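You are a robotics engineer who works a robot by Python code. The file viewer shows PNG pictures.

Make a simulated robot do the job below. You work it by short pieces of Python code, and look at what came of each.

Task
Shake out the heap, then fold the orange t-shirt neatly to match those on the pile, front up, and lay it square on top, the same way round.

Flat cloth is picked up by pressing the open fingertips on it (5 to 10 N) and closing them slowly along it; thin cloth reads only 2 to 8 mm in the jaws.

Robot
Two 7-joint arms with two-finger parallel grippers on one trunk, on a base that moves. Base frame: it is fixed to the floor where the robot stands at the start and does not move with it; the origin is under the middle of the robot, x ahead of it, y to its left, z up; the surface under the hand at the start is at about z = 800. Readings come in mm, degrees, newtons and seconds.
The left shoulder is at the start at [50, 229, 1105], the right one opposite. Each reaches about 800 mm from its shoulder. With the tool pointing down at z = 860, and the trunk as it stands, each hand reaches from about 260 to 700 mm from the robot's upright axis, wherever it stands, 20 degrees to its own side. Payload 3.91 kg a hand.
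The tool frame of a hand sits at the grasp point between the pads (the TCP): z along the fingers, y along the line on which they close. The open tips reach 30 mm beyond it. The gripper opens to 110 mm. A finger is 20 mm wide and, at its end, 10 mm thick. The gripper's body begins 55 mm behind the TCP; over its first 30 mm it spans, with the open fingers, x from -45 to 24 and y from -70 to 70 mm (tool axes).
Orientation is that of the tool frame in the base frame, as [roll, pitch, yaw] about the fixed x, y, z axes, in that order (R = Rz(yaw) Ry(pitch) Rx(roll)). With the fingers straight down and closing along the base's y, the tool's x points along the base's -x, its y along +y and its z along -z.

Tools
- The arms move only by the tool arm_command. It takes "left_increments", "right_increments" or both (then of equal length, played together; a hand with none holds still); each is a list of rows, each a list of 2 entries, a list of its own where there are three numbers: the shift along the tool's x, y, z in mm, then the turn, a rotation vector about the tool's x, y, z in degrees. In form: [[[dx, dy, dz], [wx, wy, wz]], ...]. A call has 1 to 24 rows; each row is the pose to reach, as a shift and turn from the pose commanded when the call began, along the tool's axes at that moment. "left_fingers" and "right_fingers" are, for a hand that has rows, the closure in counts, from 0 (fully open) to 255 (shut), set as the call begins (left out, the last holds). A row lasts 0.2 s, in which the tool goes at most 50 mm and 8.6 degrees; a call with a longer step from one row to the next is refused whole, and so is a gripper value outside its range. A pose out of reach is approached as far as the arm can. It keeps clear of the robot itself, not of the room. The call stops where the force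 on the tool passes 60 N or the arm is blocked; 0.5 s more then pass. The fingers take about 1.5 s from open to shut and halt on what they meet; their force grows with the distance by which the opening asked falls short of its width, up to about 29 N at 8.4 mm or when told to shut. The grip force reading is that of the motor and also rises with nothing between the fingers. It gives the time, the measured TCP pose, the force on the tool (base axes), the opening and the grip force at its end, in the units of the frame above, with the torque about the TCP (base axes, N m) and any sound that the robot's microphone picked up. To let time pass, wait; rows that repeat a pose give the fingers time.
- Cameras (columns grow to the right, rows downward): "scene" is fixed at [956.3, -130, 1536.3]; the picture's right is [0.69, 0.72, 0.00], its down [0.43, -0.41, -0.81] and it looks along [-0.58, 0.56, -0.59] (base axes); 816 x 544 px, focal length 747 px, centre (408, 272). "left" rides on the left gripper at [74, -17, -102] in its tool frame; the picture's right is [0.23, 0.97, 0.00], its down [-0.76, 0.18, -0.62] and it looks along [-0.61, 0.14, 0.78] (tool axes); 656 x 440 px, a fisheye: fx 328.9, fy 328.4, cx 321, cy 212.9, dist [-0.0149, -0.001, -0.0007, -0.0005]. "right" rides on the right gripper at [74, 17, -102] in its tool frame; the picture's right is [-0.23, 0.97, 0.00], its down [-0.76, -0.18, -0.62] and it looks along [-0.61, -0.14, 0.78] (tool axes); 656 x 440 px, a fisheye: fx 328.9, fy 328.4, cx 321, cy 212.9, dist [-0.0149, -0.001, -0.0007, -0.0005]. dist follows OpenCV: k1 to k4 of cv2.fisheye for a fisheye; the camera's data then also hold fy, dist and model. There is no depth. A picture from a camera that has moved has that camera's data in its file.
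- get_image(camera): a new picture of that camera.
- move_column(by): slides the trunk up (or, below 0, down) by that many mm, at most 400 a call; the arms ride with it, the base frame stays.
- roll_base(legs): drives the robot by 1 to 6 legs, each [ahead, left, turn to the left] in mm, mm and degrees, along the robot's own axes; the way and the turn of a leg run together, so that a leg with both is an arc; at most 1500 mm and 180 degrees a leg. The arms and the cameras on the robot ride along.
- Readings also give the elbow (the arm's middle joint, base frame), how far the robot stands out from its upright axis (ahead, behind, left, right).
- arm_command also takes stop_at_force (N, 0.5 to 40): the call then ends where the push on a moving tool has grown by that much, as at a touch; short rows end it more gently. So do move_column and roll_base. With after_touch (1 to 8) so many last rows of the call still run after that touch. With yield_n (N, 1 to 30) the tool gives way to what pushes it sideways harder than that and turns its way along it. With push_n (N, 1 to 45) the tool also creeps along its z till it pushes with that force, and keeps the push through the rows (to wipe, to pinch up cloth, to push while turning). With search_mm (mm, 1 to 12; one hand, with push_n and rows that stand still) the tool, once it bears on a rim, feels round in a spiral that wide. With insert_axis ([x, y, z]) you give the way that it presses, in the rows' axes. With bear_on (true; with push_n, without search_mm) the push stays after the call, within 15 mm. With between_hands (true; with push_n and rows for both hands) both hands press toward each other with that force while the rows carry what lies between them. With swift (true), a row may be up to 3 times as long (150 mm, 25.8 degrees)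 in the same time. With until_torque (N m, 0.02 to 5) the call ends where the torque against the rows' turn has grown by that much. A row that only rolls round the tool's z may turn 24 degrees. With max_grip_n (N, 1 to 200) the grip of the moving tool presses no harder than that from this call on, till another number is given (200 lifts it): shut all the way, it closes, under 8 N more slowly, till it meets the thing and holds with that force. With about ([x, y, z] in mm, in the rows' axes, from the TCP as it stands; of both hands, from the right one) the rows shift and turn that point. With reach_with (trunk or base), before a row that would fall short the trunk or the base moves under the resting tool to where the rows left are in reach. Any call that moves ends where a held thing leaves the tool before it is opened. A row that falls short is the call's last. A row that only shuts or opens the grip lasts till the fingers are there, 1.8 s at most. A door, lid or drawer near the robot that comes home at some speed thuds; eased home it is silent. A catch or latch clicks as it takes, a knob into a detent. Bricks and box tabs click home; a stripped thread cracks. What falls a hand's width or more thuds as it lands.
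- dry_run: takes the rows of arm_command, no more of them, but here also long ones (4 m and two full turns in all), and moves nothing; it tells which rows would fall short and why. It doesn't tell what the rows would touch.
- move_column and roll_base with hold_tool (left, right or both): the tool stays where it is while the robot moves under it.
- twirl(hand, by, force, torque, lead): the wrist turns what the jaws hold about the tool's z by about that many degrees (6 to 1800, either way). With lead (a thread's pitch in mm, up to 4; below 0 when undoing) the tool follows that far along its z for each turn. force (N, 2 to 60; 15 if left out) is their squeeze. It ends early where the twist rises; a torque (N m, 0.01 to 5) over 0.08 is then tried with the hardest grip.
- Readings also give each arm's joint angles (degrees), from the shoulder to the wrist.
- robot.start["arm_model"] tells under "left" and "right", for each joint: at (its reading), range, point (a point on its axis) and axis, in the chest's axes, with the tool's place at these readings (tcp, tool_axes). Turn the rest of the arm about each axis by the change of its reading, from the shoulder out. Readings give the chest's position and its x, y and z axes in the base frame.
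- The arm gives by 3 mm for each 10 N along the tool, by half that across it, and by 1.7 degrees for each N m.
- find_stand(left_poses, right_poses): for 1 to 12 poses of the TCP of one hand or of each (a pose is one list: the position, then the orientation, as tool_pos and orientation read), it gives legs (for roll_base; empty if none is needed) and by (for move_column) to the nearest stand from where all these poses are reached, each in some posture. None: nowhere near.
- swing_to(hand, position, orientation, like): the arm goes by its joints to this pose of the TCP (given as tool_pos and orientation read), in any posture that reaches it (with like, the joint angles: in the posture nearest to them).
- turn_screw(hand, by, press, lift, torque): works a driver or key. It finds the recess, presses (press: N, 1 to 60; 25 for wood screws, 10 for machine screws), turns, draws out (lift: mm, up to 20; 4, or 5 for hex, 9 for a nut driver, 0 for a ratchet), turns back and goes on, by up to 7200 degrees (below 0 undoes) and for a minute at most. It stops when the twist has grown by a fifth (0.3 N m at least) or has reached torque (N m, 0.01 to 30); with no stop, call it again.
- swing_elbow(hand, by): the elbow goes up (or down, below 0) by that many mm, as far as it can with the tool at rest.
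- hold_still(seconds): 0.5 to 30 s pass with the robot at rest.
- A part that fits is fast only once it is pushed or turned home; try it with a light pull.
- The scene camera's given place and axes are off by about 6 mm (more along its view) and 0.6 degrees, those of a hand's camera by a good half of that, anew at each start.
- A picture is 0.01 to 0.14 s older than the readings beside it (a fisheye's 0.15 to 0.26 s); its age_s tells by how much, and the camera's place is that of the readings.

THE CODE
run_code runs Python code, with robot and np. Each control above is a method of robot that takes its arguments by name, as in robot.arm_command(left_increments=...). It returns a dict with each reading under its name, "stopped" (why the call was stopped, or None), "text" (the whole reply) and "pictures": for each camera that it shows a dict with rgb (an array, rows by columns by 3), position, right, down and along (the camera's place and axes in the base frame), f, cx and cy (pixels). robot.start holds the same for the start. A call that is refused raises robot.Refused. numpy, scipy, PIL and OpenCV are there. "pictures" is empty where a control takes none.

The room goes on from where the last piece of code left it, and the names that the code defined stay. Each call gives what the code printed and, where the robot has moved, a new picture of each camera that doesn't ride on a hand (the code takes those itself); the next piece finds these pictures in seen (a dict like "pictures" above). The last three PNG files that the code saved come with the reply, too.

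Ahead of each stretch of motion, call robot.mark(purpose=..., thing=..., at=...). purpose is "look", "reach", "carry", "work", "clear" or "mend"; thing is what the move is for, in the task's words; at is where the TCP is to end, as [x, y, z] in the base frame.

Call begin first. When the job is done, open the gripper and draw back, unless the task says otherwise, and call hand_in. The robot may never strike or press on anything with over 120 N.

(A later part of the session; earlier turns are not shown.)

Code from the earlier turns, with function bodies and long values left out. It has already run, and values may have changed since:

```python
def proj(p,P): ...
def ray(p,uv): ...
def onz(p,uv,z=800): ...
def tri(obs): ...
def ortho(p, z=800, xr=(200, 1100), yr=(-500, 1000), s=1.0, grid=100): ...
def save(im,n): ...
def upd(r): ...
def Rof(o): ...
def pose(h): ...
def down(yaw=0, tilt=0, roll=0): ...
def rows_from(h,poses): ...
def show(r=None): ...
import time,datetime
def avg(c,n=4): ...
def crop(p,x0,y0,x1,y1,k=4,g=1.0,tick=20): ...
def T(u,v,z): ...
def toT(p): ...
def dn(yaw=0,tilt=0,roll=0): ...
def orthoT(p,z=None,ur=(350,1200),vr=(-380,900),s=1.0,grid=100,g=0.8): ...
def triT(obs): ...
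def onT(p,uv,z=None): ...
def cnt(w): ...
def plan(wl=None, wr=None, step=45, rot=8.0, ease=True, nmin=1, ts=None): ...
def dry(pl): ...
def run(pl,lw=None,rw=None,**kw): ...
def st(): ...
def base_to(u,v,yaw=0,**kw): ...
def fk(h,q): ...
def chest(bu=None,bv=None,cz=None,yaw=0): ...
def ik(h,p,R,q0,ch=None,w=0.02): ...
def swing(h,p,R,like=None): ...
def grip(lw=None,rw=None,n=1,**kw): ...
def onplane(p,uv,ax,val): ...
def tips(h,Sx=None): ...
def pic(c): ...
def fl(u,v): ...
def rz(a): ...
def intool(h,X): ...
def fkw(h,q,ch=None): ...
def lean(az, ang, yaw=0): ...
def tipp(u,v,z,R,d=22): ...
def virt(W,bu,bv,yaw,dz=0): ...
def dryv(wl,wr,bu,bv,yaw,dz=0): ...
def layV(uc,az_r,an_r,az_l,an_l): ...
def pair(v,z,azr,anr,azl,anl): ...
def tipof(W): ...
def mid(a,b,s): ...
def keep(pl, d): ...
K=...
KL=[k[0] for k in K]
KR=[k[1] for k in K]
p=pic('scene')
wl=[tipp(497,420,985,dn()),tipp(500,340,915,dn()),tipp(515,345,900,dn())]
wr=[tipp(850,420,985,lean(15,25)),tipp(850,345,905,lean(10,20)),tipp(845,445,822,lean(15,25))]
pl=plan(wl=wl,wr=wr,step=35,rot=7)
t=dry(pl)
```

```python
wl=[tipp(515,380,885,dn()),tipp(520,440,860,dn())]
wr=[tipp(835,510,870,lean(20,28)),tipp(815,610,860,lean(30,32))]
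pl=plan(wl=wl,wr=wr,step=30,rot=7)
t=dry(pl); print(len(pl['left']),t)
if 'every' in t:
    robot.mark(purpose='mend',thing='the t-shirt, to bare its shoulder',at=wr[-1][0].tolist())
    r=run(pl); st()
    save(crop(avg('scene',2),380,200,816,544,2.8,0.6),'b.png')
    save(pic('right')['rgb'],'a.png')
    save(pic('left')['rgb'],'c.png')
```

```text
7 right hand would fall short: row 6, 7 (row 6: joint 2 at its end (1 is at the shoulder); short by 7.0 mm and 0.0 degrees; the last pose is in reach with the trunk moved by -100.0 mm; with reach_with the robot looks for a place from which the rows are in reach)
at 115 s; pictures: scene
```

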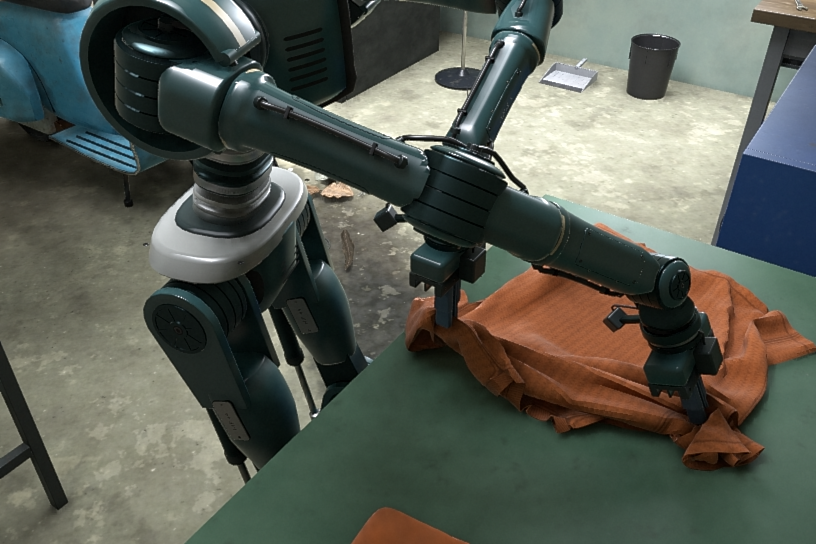

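```python
wl=[tipp(515,370,885,dn()),tipp(515,410,865,dn())]
wr=[tipp(830,510,875,lean(30,32)),tipp(800,595,865,lean(45,40))]
pl=plan(wl=wl,wr=wr,step=30,rot=7)
t=dry(pl); print(len(pl['left']),t)
if 'every' in t:
    robot.mark(purpose='mend',thing='the t-shirt, to bare its shoulder',at=wr[-1][0].tolist())
    r=run(pl); st()
    save(crop(avg('scene',2),380,200,816,544,2.8,0.6),'b.png')
    save(pic('right')['rgb'],'a.png')
    save(pic('left')['rgb'],'c.png')
```

```text
7 every row is in reach
  >> ["left joints allow a turn about the tool's z of: [250.0, -90.0]", "right joints allow a turn about the tool's z of: [300.0, -80.0]", 'stops so far: 1']
left T [515.4 410.3 885.8] z [ 0.  0. -1.] y [-0.  1.  0.] F [-0.4 -0.   0. ] w 3.8 g 28.3 J [  90    0 -123   99   83  -57   83] el [ 464.  656. 1241.]
right T [790.2 585.5 880.4] z [ 0.45  0.46 -0.76] y [-0.12  0.88  0.46] F [-0.  -0.2  0.5] w 2.5 g 29.1 J [  77   -4 -121   43 -109   25  -89] el [ 579.  269. 1173.]
t 116.4 base T [187. 339.] 17.9 chest z 1253.3 out [670.0, 300.0, 300.0, 300.0]
at 117 s; pictures: scene, b.png, a.png, c.png
```

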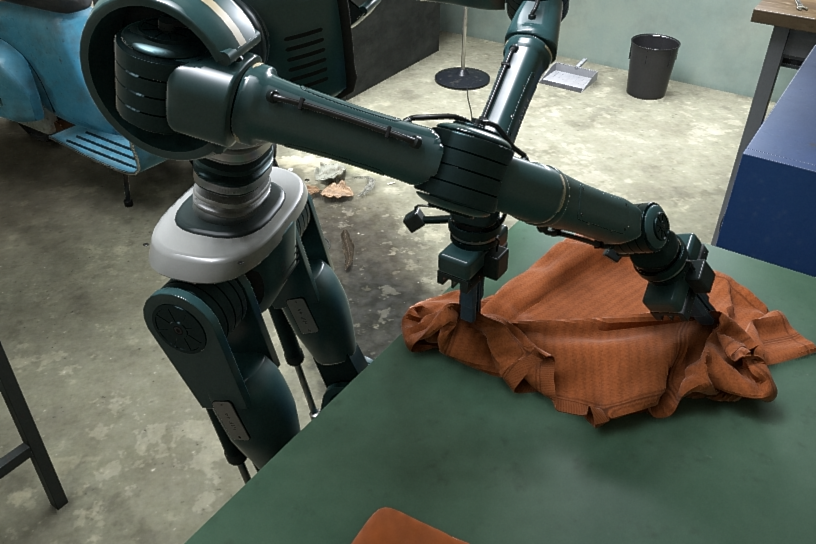

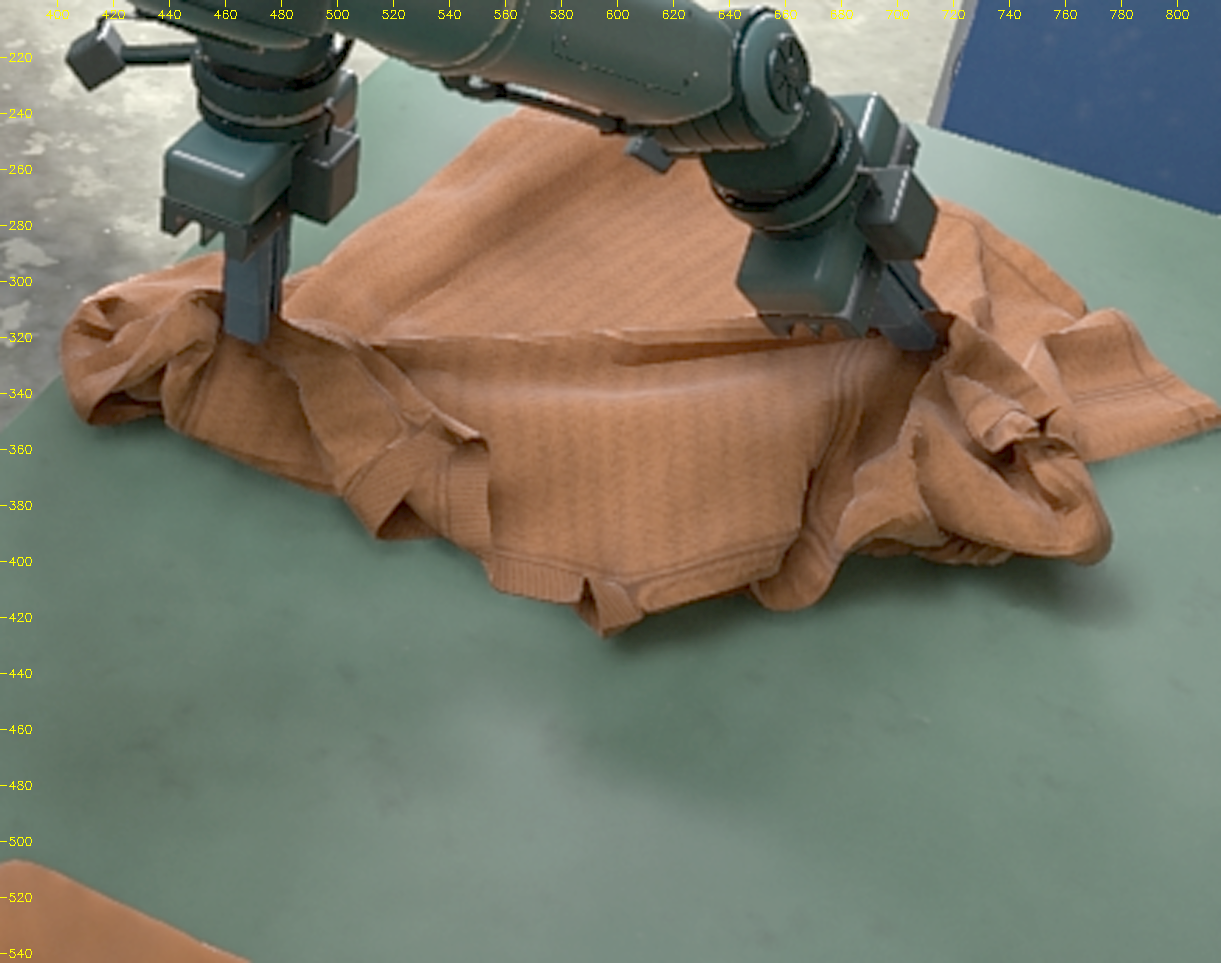

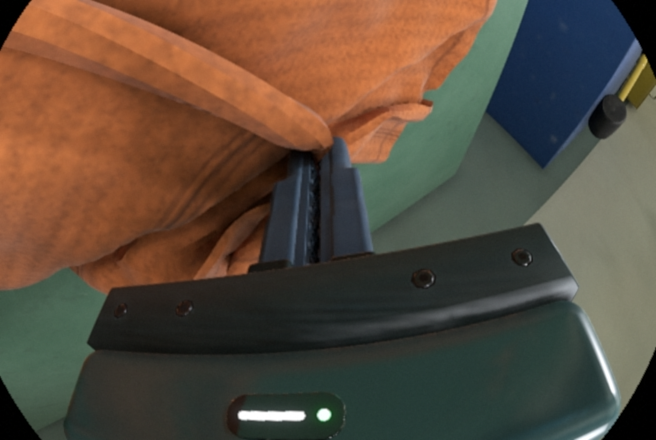

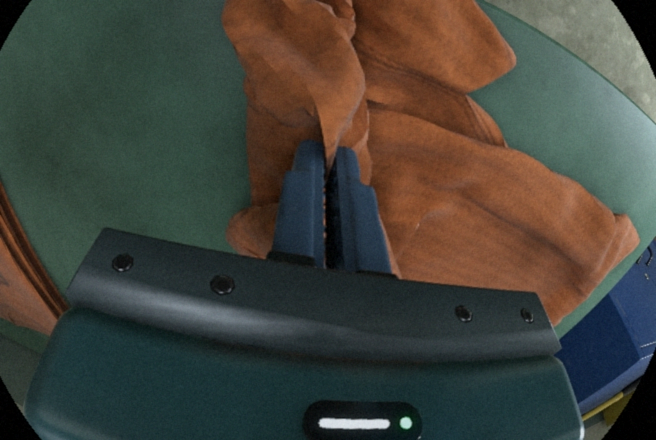

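```python
p=pic('scene')
for uv in [(602,407),(660,392),(670,410)]: print(uv,[onT(p,uv,z) for z in (795,815,835)])
r=grip(rw=45)
wr=[(T(775,560,935),lean(45,35)),(T(775,430,965),lean(0,10,20))]
pl=plan(wr=wr,step=35)
t=dry(pl); print(t)
robot.mark(purpose='reach',thing='the far shoulder of the t-shirt',at=T(780,425,830).tolist())
r=run(pl,rw=60); st()
P13={c:avg(c,3) for c in ['right','scene']}
save(crop(P13['scene'],540,310,780,450,5,0.6,10),'b.png')
save(crop(P13['right'],130,0,500,260,3,0.7),'a.png')
```

```text
(602, 407) [array([725.4, 412.2, 795. ]), array([730.3, 392.3, 815. ]), array([735.3, 372.3, 835. ])]
(660, 392) [array([781.1, 484.1, 795. ]), array([784.5, 462.3, 815. ]), array([788. , 440.4, 835. ])]
(670, 410) [array([803.7, 458.3, 795. ]), array([806.5, 437.2, 815. ]), array([809.3, 416. , 835. ])]
every row is in reach
  >> ["right joints allow a turn about the tool's z of: [300.0, -40.0]", 'stops so far: 1']
left T [515.3 410.1 886.5] z [ 0.  0. -1.] y [-0.  1.  0.] F [ 0.1 -0.1 -0.4] w 3.8 g 28.7 J [  90    0 -123   99   83  -57   83] el [ 464.  656. 1241.]
right T [774.7 429.6 965. ] z [ 0.17  0.   -0.99] y [-0.34  0.94 -0.06] F [-0.  -0.1  0.2] w 59.8 g 0.1 J [  95   13 -120   66  -83   62 -129] el [ 615.  183. 1269.]
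t 120.6 base T [187. 339.] 17.9 chest z 1253.7 out [620.0, 300.0, 300.0, 360.0]
at 121 s; pictures: scene, b.png, a.png
```

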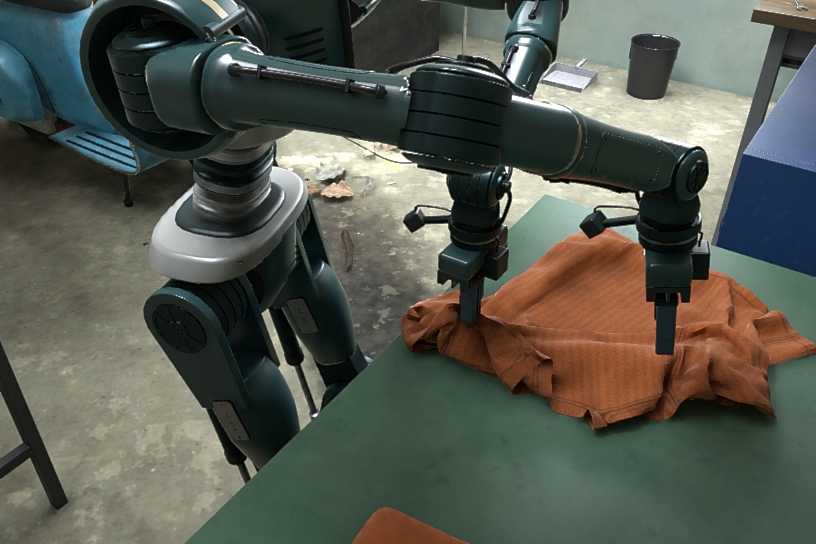

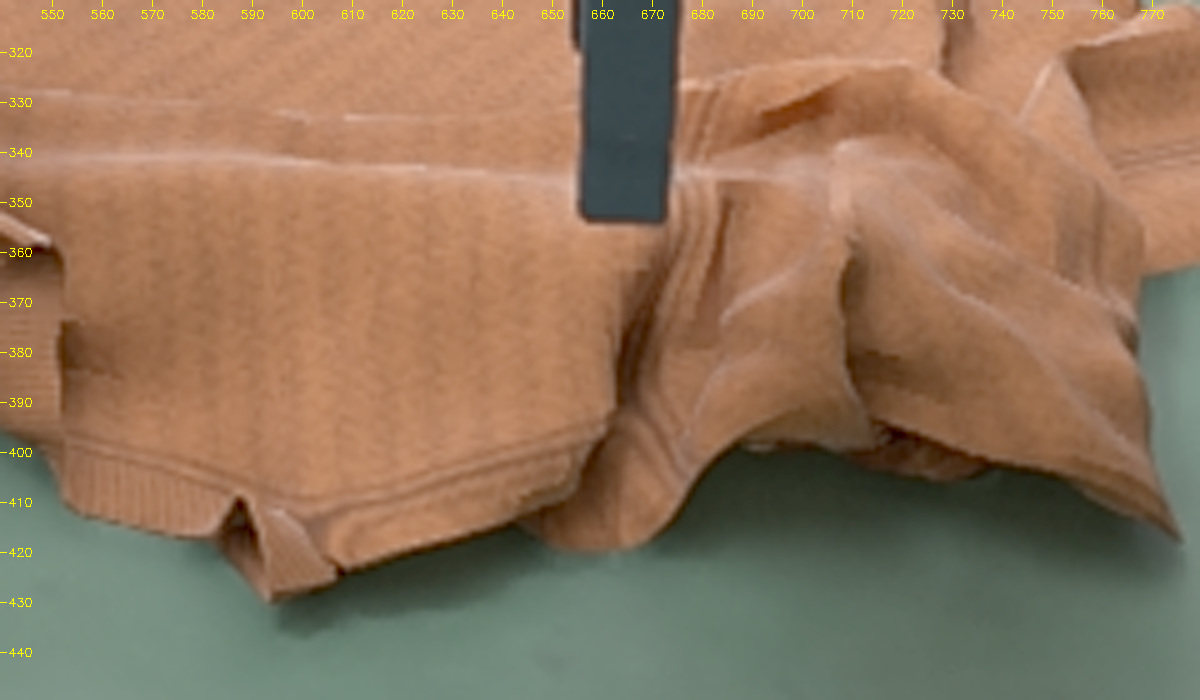

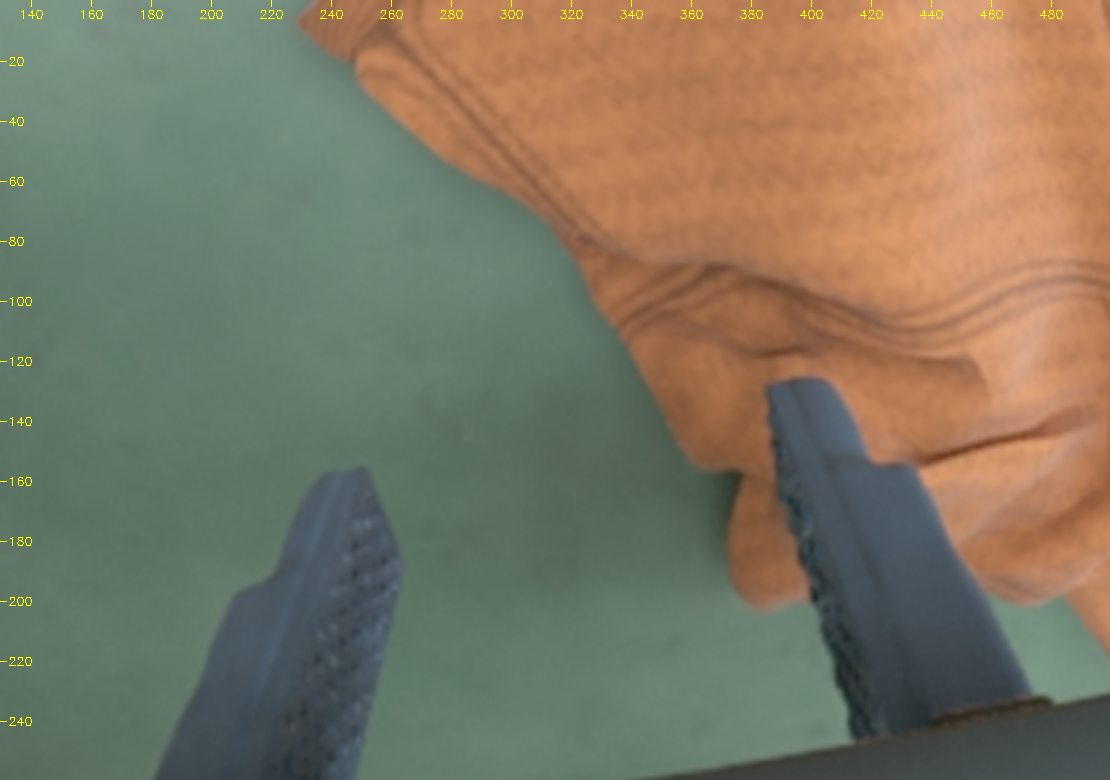

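```python
a,b=P13['scene'],P13['right']
for n,(x,y) in dict(neck=((603,413),(261,9)),neckedge=((607,424),(249,22)),dip=((660,395),(324,79)),Tj=((666,390),(366,88)),front=((677,404),(336,111)),mid=((632,404),(295,46)),sl=((687,373),(365,155))).items():
    print(n,triT([(a,x),(b,y)]))
```

```text
neck (array([736.7, 380.8, 817.4]), array([0.4, 0.8]))
neckedge (array([747.8, 371.1, 812.1]), array([1.1, 1.8]))
dip (array([786.5, 432.9, 833.5]), array([3.4, 5.7]))
Tj (array([791.1, 464.2, 820.9]), array([0.1, 0.2]))
front (array([812.6, 443.5, 824.7]), array([0.7, 1.1]))
mid (array([762.7, 408.1, 825.6]), array([0.7, 1.2]))
sl (array([814. , 460.9, 870.6]), array([4.2, 7.6]))
at 121 s; pictures: none, as the robot has not moved
```

```python
Rg=lean(0,4,45)
pl=plan(wr=[tipp(780,434,865,Rg,30),tipp(780,434,808,Rg,30)],step=25)
t=dry(pl); print(t)
if 'every' in t:
    r=run(pl,rw=42); st()
    save(crop(pic('right'),130,0,500,260,3,0.7),'a.png')
    save(crop(pic('scene'),540,310,780,450,5,0.6,10),'b.png')
```

```text
every row is in reach
  >> ["right joints allow a turn about the tool's z of: [340.0, 0.0]", 'stops so far: 1']
left T [515.2 410.  886.6] z [ 0.  0. -1.] y [-0.  1.  0.] F [-0.2 -0.3 -0.2] w 3.8 g 28.8 J [  90    0 -123   99   83  -57   83] el [ 464.  656. 1241.]
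right T [778.6 433.9 838.2] z [ 0.07 -0.   -1.  ] y [-0.7   0.71 -0.05] F [-0.4 -0.3  0.7] w 41.8 g 0.0 J [  75    3 -117   38  -81   59 -170] el [ 591.  232. 1166.]
t 122.9 base T [187. 339.] 17.9 chest z 1253.8 out [630.0, 300.0, 300.0, 300.0]
at 123 s; pictures: scene, a.png, b.png
```

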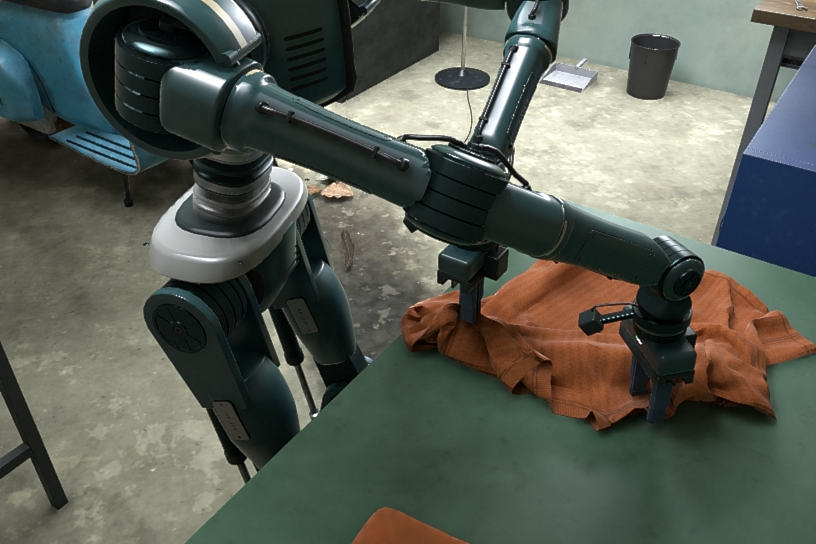

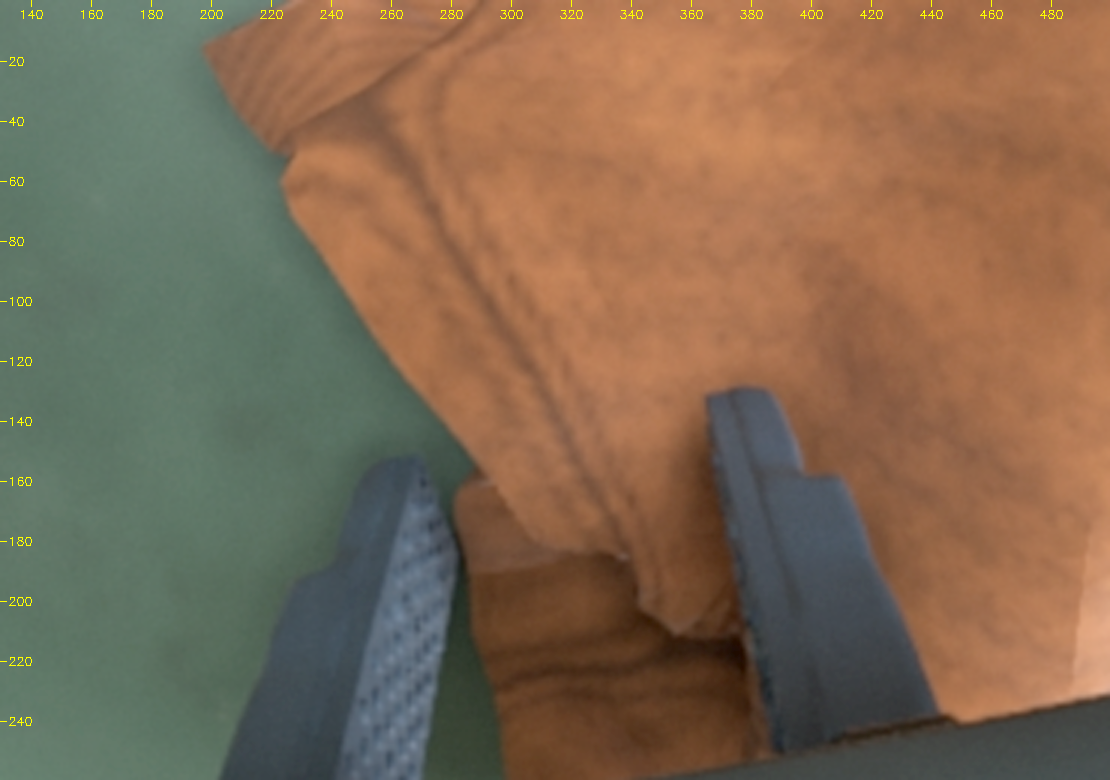

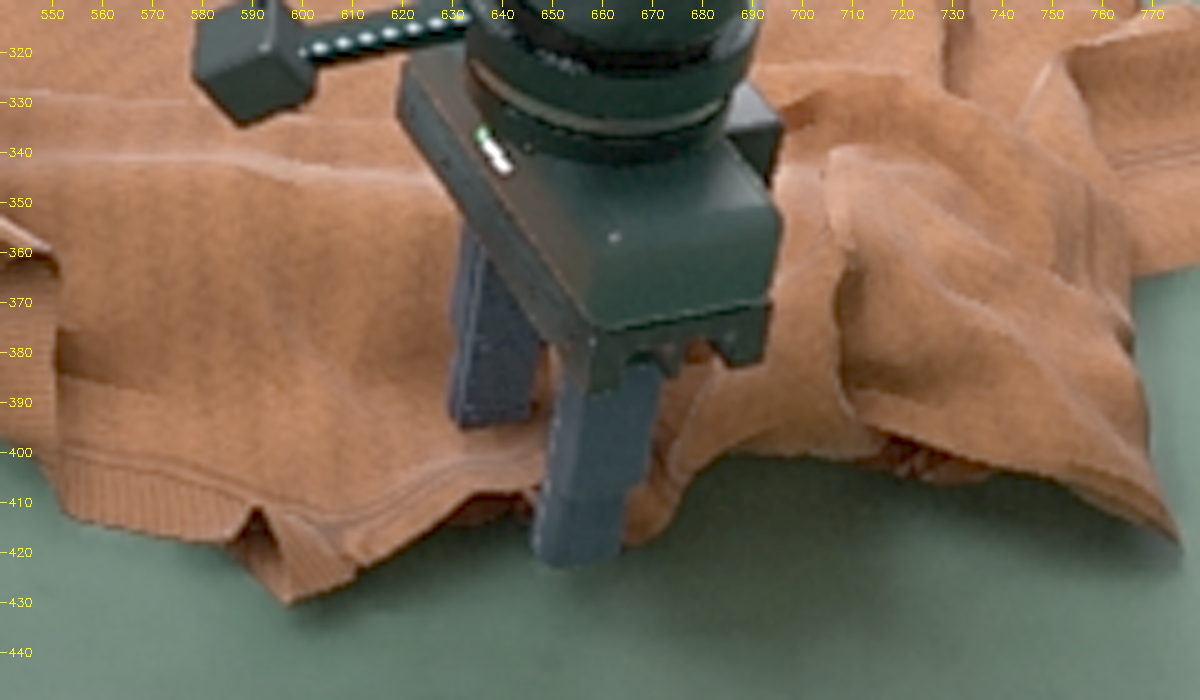

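```python
p,R=pose('right')
r=run({'right':[(p-[0,0,4],R)]*5},rw=0); st()
save(crop(pic('right'),130,0,500,260,3,0.7),'a.png')
save(crop(pic('scene'),540,310,780,450,5,0.6,10),'b.png')
```

```text
>> ["right joints allow a turn about the tool's z of: [340.0, 0.0]", 'stops so far: 1']
left T [515.1 410.1 886.6] z [ 0.  0. -1.] y [-0.  1.  0.] F [-0.1 -0.2 -0.1] w 3.8 g 29.1 J [  90    0 -123   99   83  -57   83] el [ 464.  656. 1241.]
right T [778.4 433.9 835. ] z [ 0.07 -0.   -1.  ] y [-0.7   0.71 -0.05] F [ 0.3 -0.1  2.4] w 3.4 g 28.6 J [  75    3 -117   37  -81   59 -170] el [ 590.  234. 1164.]
t 124.0 base T [187. 339.] 17.9 chest z 1253.7 out [630.0, 300.0, 300.0, 300.0]
at 124 s; pictures: scene, a.png, b.png
```

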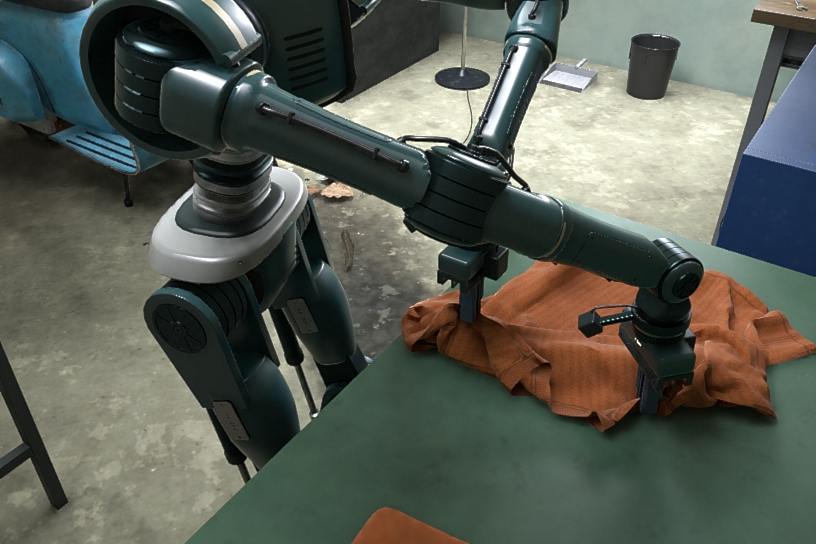

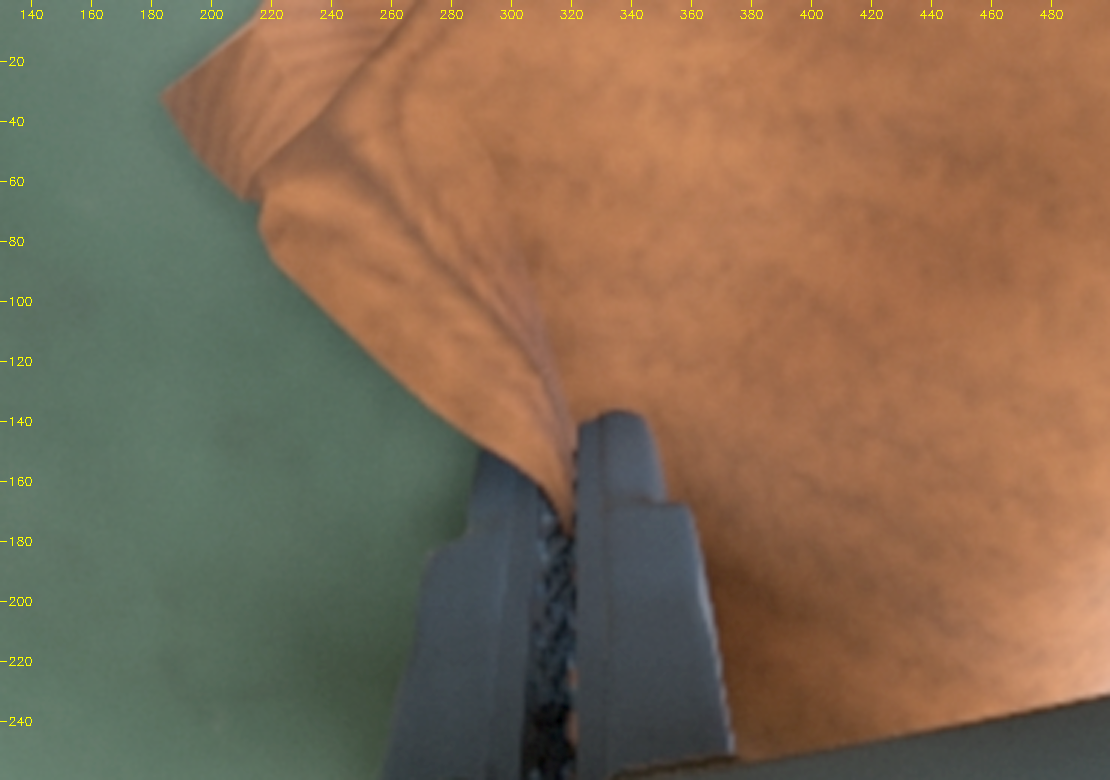

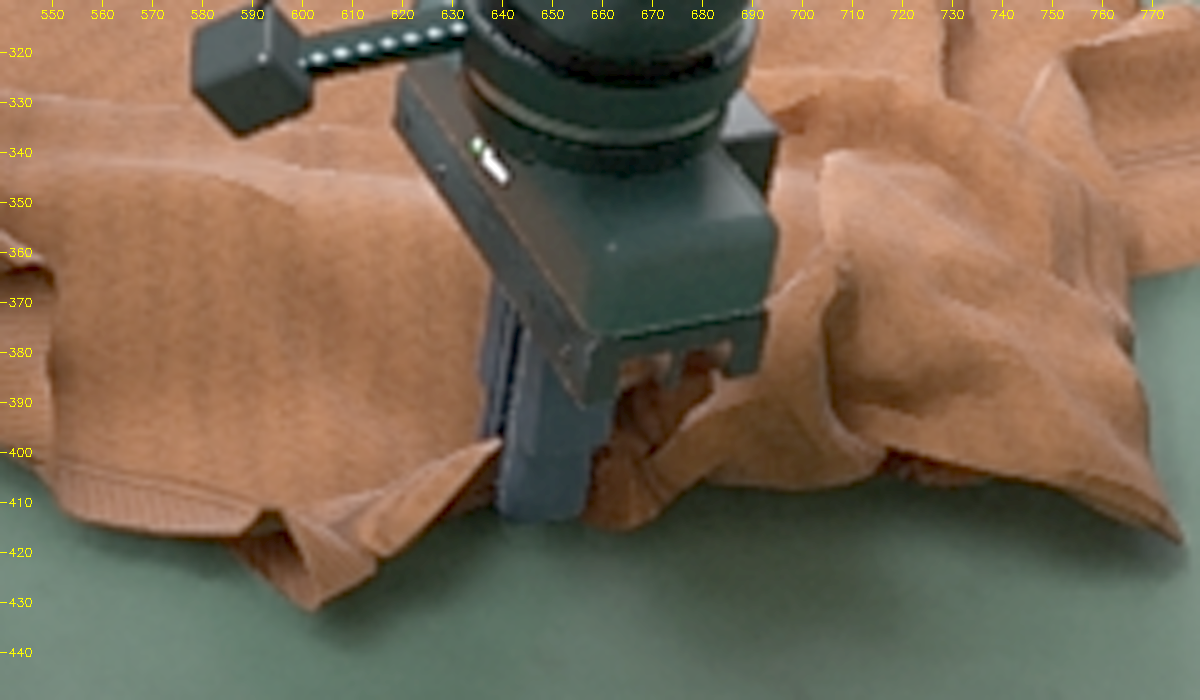

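```python
uc=675; hw=163
SA=(196,495,22)
l0,r0=pair(810,1470,40,72,30,45)
l0,r0=virt([l0],*SA)[0],virt([r0],*SA)[0]
print(toT(l0[0]),toT(r0[0]))
a1=pair(450,960,10,15,0,0); a2=pair(540,1220,25,40,10,18)
pl=plan(wl=[a1[0],a2[0],l0],wr=[a1[1],a2[1],r0],step=42)
print([round(np.linalg.norm(tipof(a)-tipof(b))) for a,b in zip(pl['left'],pl['right'])])
t=dry(pl); print(t)
if 'every' in t:
    robot.mark(purpose='work',thing='shake out the t-shirt by both shoulders',at=r0[0].tolist())
    r=run(pl); st()
    save(pic('left')['rgb'],'a.png'); save(pic('right')['rgb'],'b.png')
```

```text
[ 510.40077494  623.9023986  1485.55634919] [ 832.61160672  595.12046137 1476.79837388]
[276, 285, 294, 302, 310, 316, 322, 325, 327, 328, 329, 329, 328, 327, 326, 326, 326, 326, 326, 327, 327, 327, 326, 326, 326, 326]
every row is in reach
  >> ["left joints allow a turn about the tool's z of: [240.0, -100.0]", "right joints allow a turn about the tool's z of: [280.0, -60.0]", 'stops so far: 1']
  >> ["left joints allow a turn about the tool's z of: [210.0, -140.0]", "right joints allow a turn about the tool's z of: [270.0, -70.0]", 'stops so far: 1']
left T [ 511.8  624.1 1484.3] z [ 0.63  0.3  -0.71] y [-0.05  0.94  0.35] F [ 4.4  0.1 -1.3] w 3.8 g 29.2 J [ 150   38  -91   98  102 -101   36] el [ 231.  778. 1478.]
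right T [ 828.5  594.1 1478.1] z [ 0.77  0.57 -0.3 ] y [-0.3   0.73  0.61] F [-4.5  0.3 -0.1] w 3.2 g 28.9 J [ 126   -1 -104   42  -92   43 -102] el [ 538.  243. 1435.]
t 130.5 base T [187. 339.] 17.9 chest z 1254.5 out [720.0, 300.0, 460.0, 300.0]
at 132 s; pictures: scene, a.png, b.png
```

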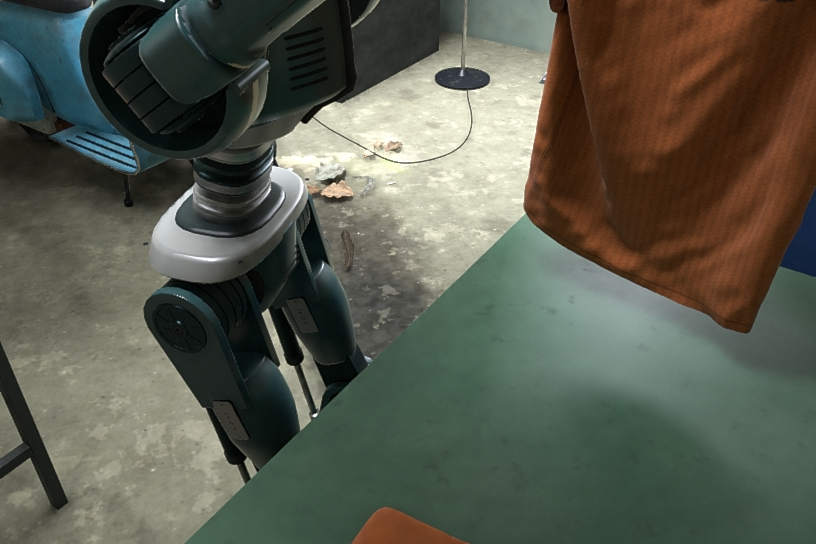

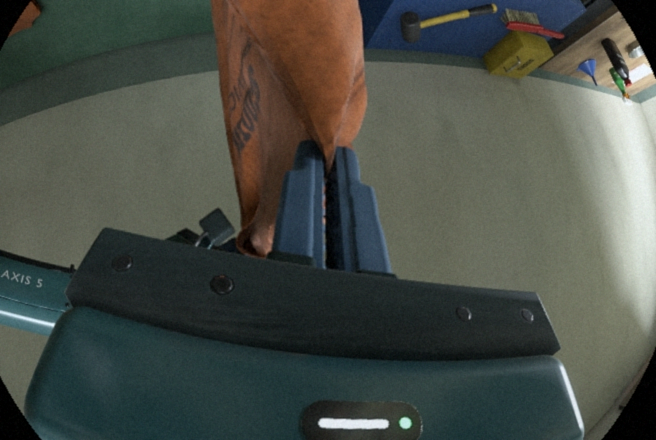

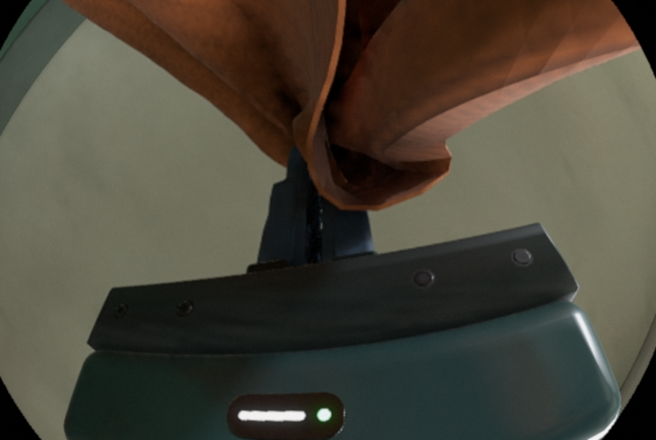

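```python
pL,RL=pose('left');pR,RR=pose('right')
seq=[(0,-20),(-30,-100),(0,10),(-30,-100),(0,10),(-30,-100),(0,0),(0,0)]
pl={'left':[(pL+T(6,a,b),RL) for a,b in seq],'right':[(pR+T(-6,a,b),RR) for a,b in seq]}
t=dry(pl); print(t)
if 'every' in t:
    r=run(pl,swift=True); st()
    save(crop(pic('scene'),480,0,816,400,2.6,0.6),'c.png')
    robot.mark(purpose='carry',thing='the t-shirt, to lay it face down on the table',at=T(830,800,1477).tolist())
    r=base_to(*SA); st()
    save(pic('left')['rgb'],'a.png')
```

```text
every row is in reach
  >> ["left joints allow a turn about the tool's z of: [200.0, -140.0]", "right joints allow a turn about the tool's z of: [270.0, -70.0]", 'stops so far: 1']
left T [ 517.6  623.7 1484.3] z [ 0.64  0.31 -0.71] y [-0.06  0.93  0.35] F [ 2.3 -0.7 -0.9] w 3.8 g 29.3 J [ 151   37  -92   97  101 -100   36] el [ 232.  775. 1480.]
right T [ 824.2  593.7 1477.2] z [ 0.77  0.56 -0.3 ] y [-0.29  0.74  0.61] F [-2.3  0.2  0.1] w 3.2 g 28.8 J [ 128   -1 -108   44  -90   43 -101] el [ 534.  241. 1440.]
t 137.3 base T [187. 339.] 17.9 chest z 1253.4 out [720.0, 300.0, 460.0, 300.0]
left T [ 505.6  805.5 1483.9] z [ 0.61  0.35 -0.71] y [-0.12  0.93  0.35] F [ 2.5  0.5 -1. ] w 3.8 g 28.8 J [ 151   37  -92   97  101 -100   36] el [ 210.  934. 1480.]
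right T [ 812.9  797.3 1476.4] z [ 0.73  0.61 -0.31] y [-0.35  0.72  0.61] F [-2.2  0.5  0.2] w 3.2 g 29.2 J [ 128   -1 -108   44  -90   43 -100] el [ 549.  423. 1441.]
t 140.1 base T [199. 498.] 22.4 chest z 1253.3 out [720.0, 300.0, 460.0, 300.0]
at 141 s; pictures: scene, c.png, a.png
```

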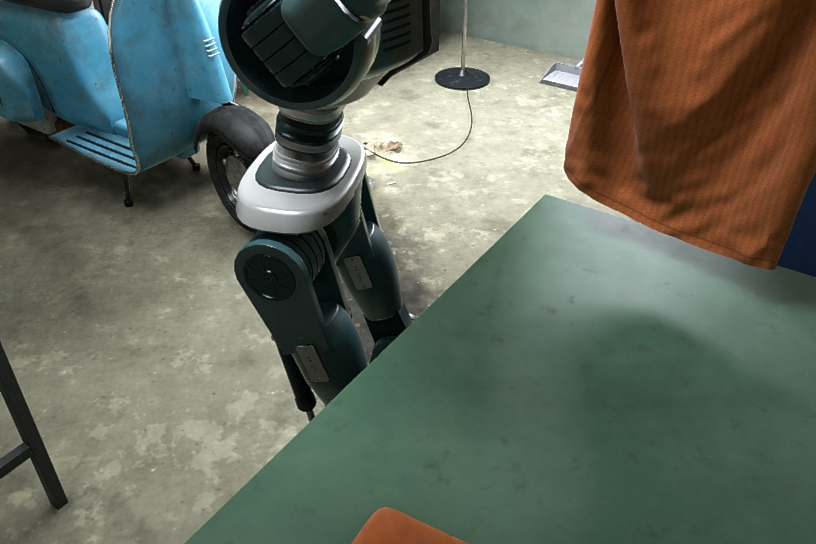

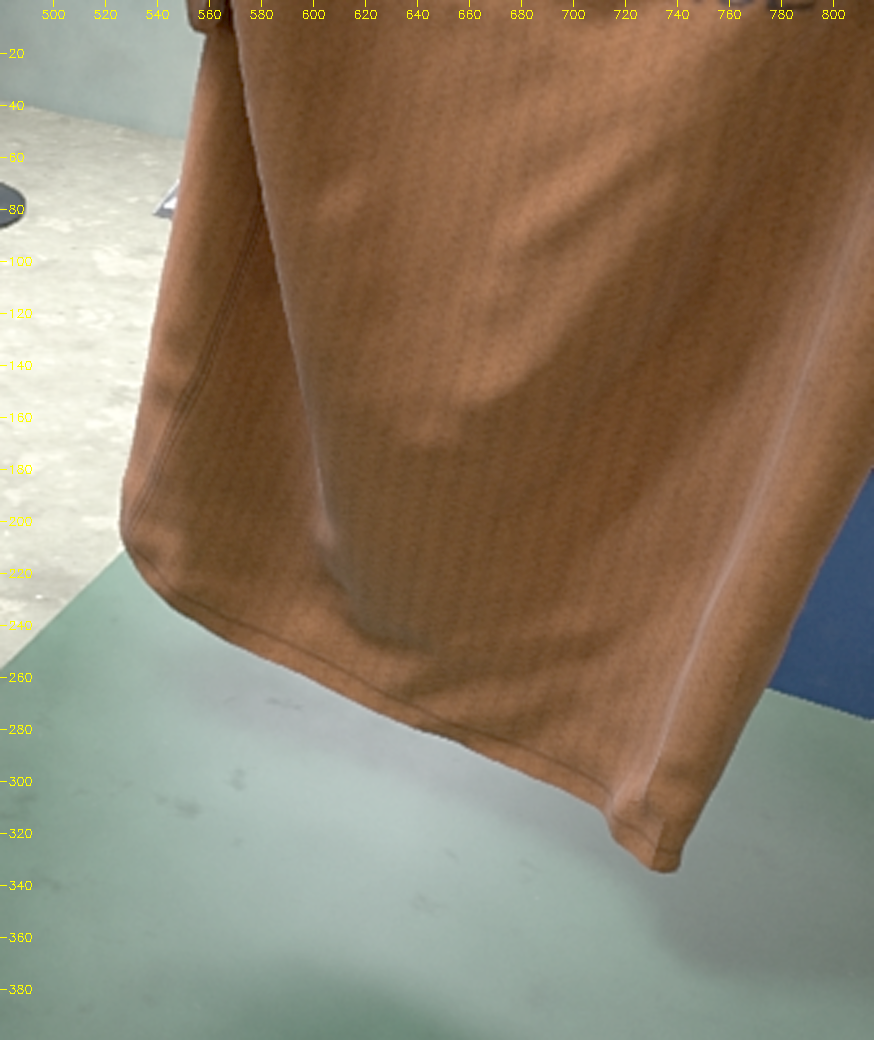

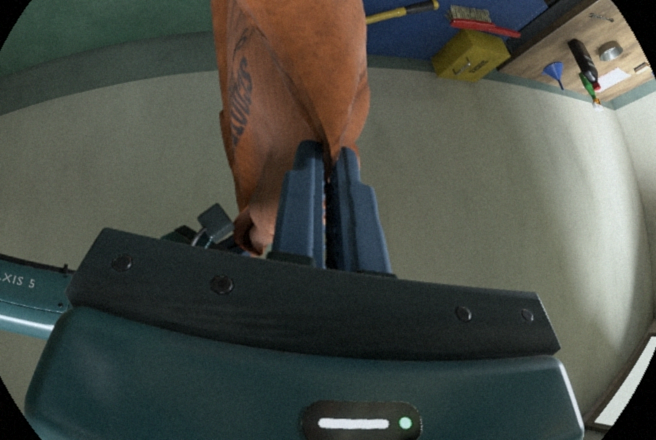

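```python
p=pic('scene')
for uv in [(566,175),(775,268)]: print([onplane(p,uv,1,v) for v in(770,810,850)])
uc=675; hw=158
K=[pair(822,1420,40,72,30,42),pair(815,1375,40,68,30,35),pair(680,1240,33,46,10,20),pair(540,1100,15,26,0,5),
   pair(400,960,10,18,0,0),pair(290,860,5,12,0,0),pair(240,822,0,10,0,0)]
KL=[k[0] for k in K]; KR=[k[1] for k in K]
pl=keep(plan(wl=KL[:4],wr=KR[:4],step=38,rot=7),316)
t=dry(pl); print(len(pl['left']),t)
if 'every' in t:
    robot.mark(purpose='carry',thing='the t-shirt, laid face down on the table',at=KR[-1][0].tolist())
    r=run(pl); st()
    save(crop(pic('scene'),440,60,816,400,3,0.6),'a.png')
    r=base_to(190,335,15,hold_tool='both'); st()
```

```text
[array([493., 770., 919.]), array([478., 810., 896.]), array([463., 850., 874.])]
[array([851., 770., 865.]), array([848., 810., 841.]), array([846., 850., 816.])]
14 every row is in reach
  >> ["left joints allow a turn about the tool's z of: [250.0, -120.0]", "right joints allow a turn about the tool's z of: [270.0, -70.0]", 'stops so far: 1']
left T [ 515.1  540.  1122.8] z [ 0.09  0.   -1.  ] y [-0.  1.  0.] F [ 2.1 -0.1 -0.5] w 3.8 g 29.3 J [ 118    0 -102  107  109  -71   80] el [ 417.  816. 1397.]
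right T [ 822.8  536.7 1120.2] z [ 0.42  0.12 -0.9 ] y [-0.03  0.99  0.12] F [-2.5 -0.2  0. ] w 3.2 g 29.2 J [ 118   33 -125   89  -89   59 -103] el [ 614.  255. 1370.]
t 146.5 base T [198. 499.] 22.4 chest z 1253.5 out [620.0, 300.0, 300.0, 460.0]
left T [ 518.1  534.4 1121.8] z [ 0.09 -0.   -1.  ] y [ 0.01  1.   -0.  ] F [ 2.3 -0.3 -0.6] w 3.8 g 28.7 J [ 120   37 -111  123  105  -74   65] el [ 355.  789. 1378.]
right T [ 825.6  530.2 1120. ] z [ 0.42  0.11 -0.9 ] y [-0.02  0.99  0.11] F [-2.5  0.   0. ] w 3.2 g 28.9 J [ 102  -10 -114   35  -81   67 -119] el [ 566.  269. 1306.]
t 152.5 base T [192. 331.] 15.0 chest z 1253.3 out [690.0, 300.0, 470.0, 300.0]
at 153 s; pictures: scene, a.png
```

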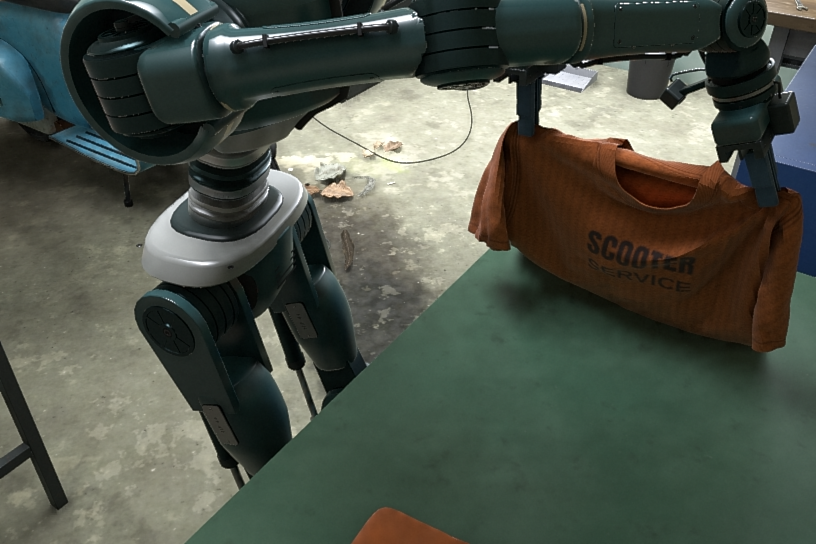

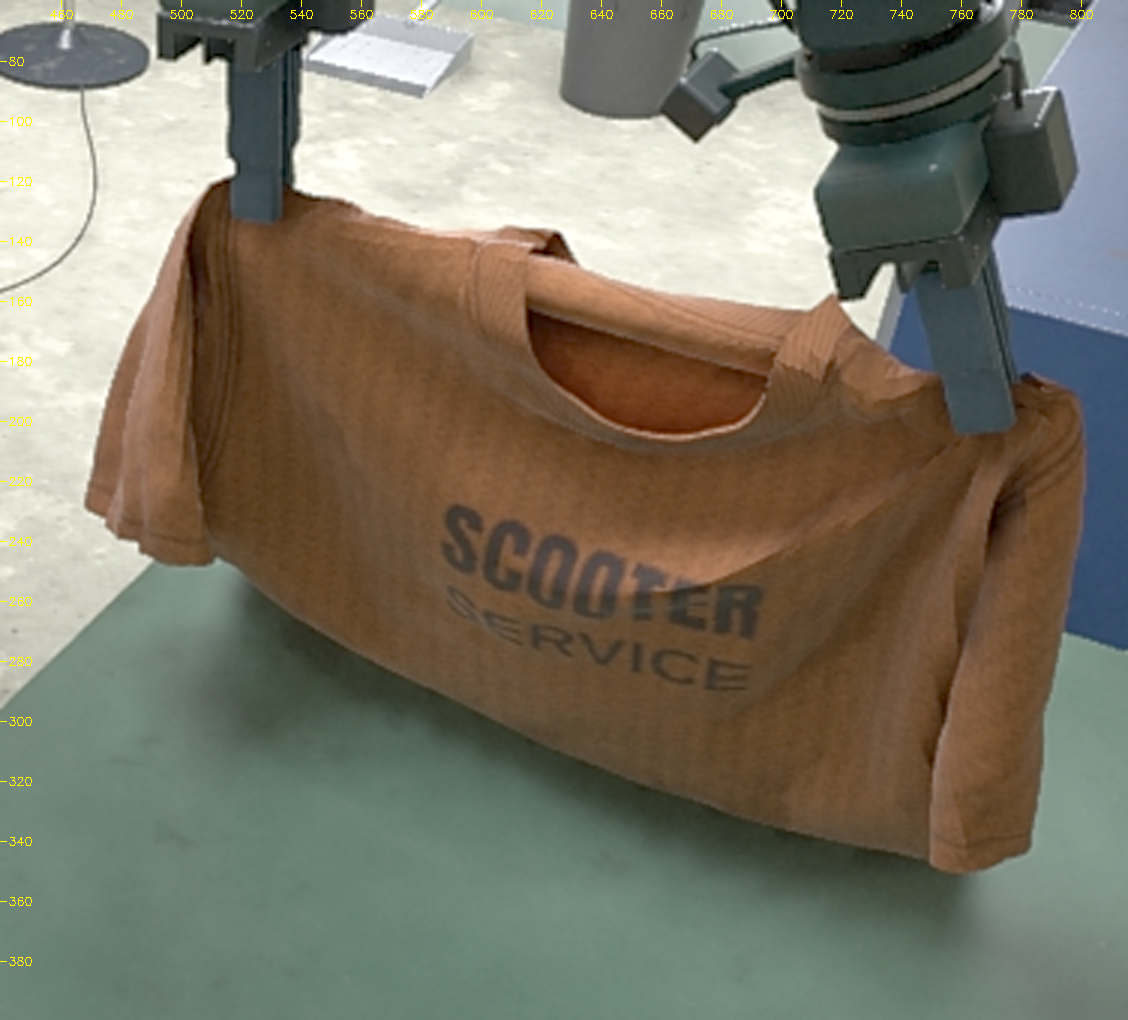

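```python
K=[pair(395,965,10,18,0,0),pair(285,865,30,16,0,0),pair(235,818,60,22,90,8)]
KL=[k[0] for k in K]; KR=[k[1] for k in K]
pl=keep(plan(wl=KL,wr=KR,step=32,rot=7),316)
t=dry(pl); print(len(pl['left']),t)
if 'every' in t:
    robot.mark(purpose='carry',thing='the t-shirt, laid face down on the table',at=KR[-1][0].tolist())
    r=run(pl); st()
    save(crop(pic('scene'),380,180,816,544,2.8,0.6),'a.png')
    save(pic('left')['rgb'],'b.png'); save(pic('right')['rgb'],'c.png')
```

```text
13 left hand would fall short: row 13 (row 13: the arm would meet the robot's body; short by 6.0 mm and 1.0 degrees; the last pose is in reach with the trunk moved by -50.0 mm; with reach_with the robot looks for a place from which the rows are in reach)
at 153 s; pictures: scene
```

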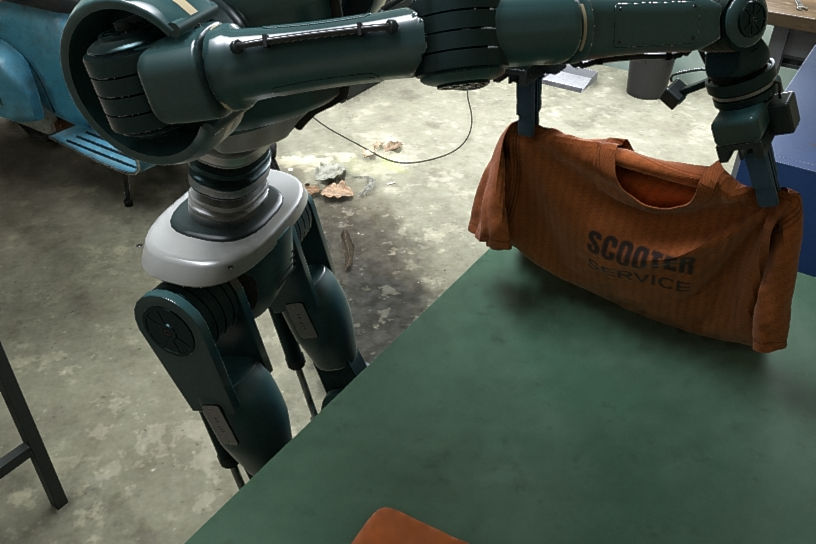

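```python
t0=time.time()
K=[pair(395,965,10,18,0,0),pair(285,865,30,16,0,0),pair(235,818,60,22,0,0)]
KL=[k[0] for k in K]; KR=[k[1] for k in K]
pl=keep(plan(wl=KL,wr=KR,step=32,rot=7),316)
t=dry(pl); print(len(pl['left']),t)
if 'every' in t:
    robot.mark(purpose='carry',thing='the t-shirt, laid face down on the table',at=KR[-1][0].tolist())
    r=run(pl); st()
    save(crop(pic('scene'),380,180,816,544,2.8,0.6),'a.png')
    save(pic('left')['rgb'],'b.png'); save(pic('right')['rgb'],'c.png')
print(time.time()-t0)
```

```text
13 every row is in reach
  >> ["left joints allow a turn about the tool's z of: [250.0, -90.0]", "right joints allow a turn about the tool's z of: [340.0, -20.0]", 'stops so far: 1']
left T [516.7 235.8 841.5] z [ 0.  0. -1.] y [-0.  1.  0.] F [1.8 0.4 1.6] w 4.0 g 29.1 J [  68  -20 -113   71   74  -70   83] el [ 465.  510. 1140.]
right T [829.1 227.3 839.9] z [ 0.18  0.33 -0.93] y [-0.04  0.94  0.33] F [-2.1  0.   2. ] w 3.2 g 29.0 J [  74   36 -110   58  -72   38 -152] el [ 581.   23. 1174.]
t 156.3 base T [192. 331.] 15.0 chest z 1253.5 out [620.0, 300.0, 300.0, 460.0]
59.50067687034607
at 157 s; pictures: scene, a.png, b.png, c.png
```

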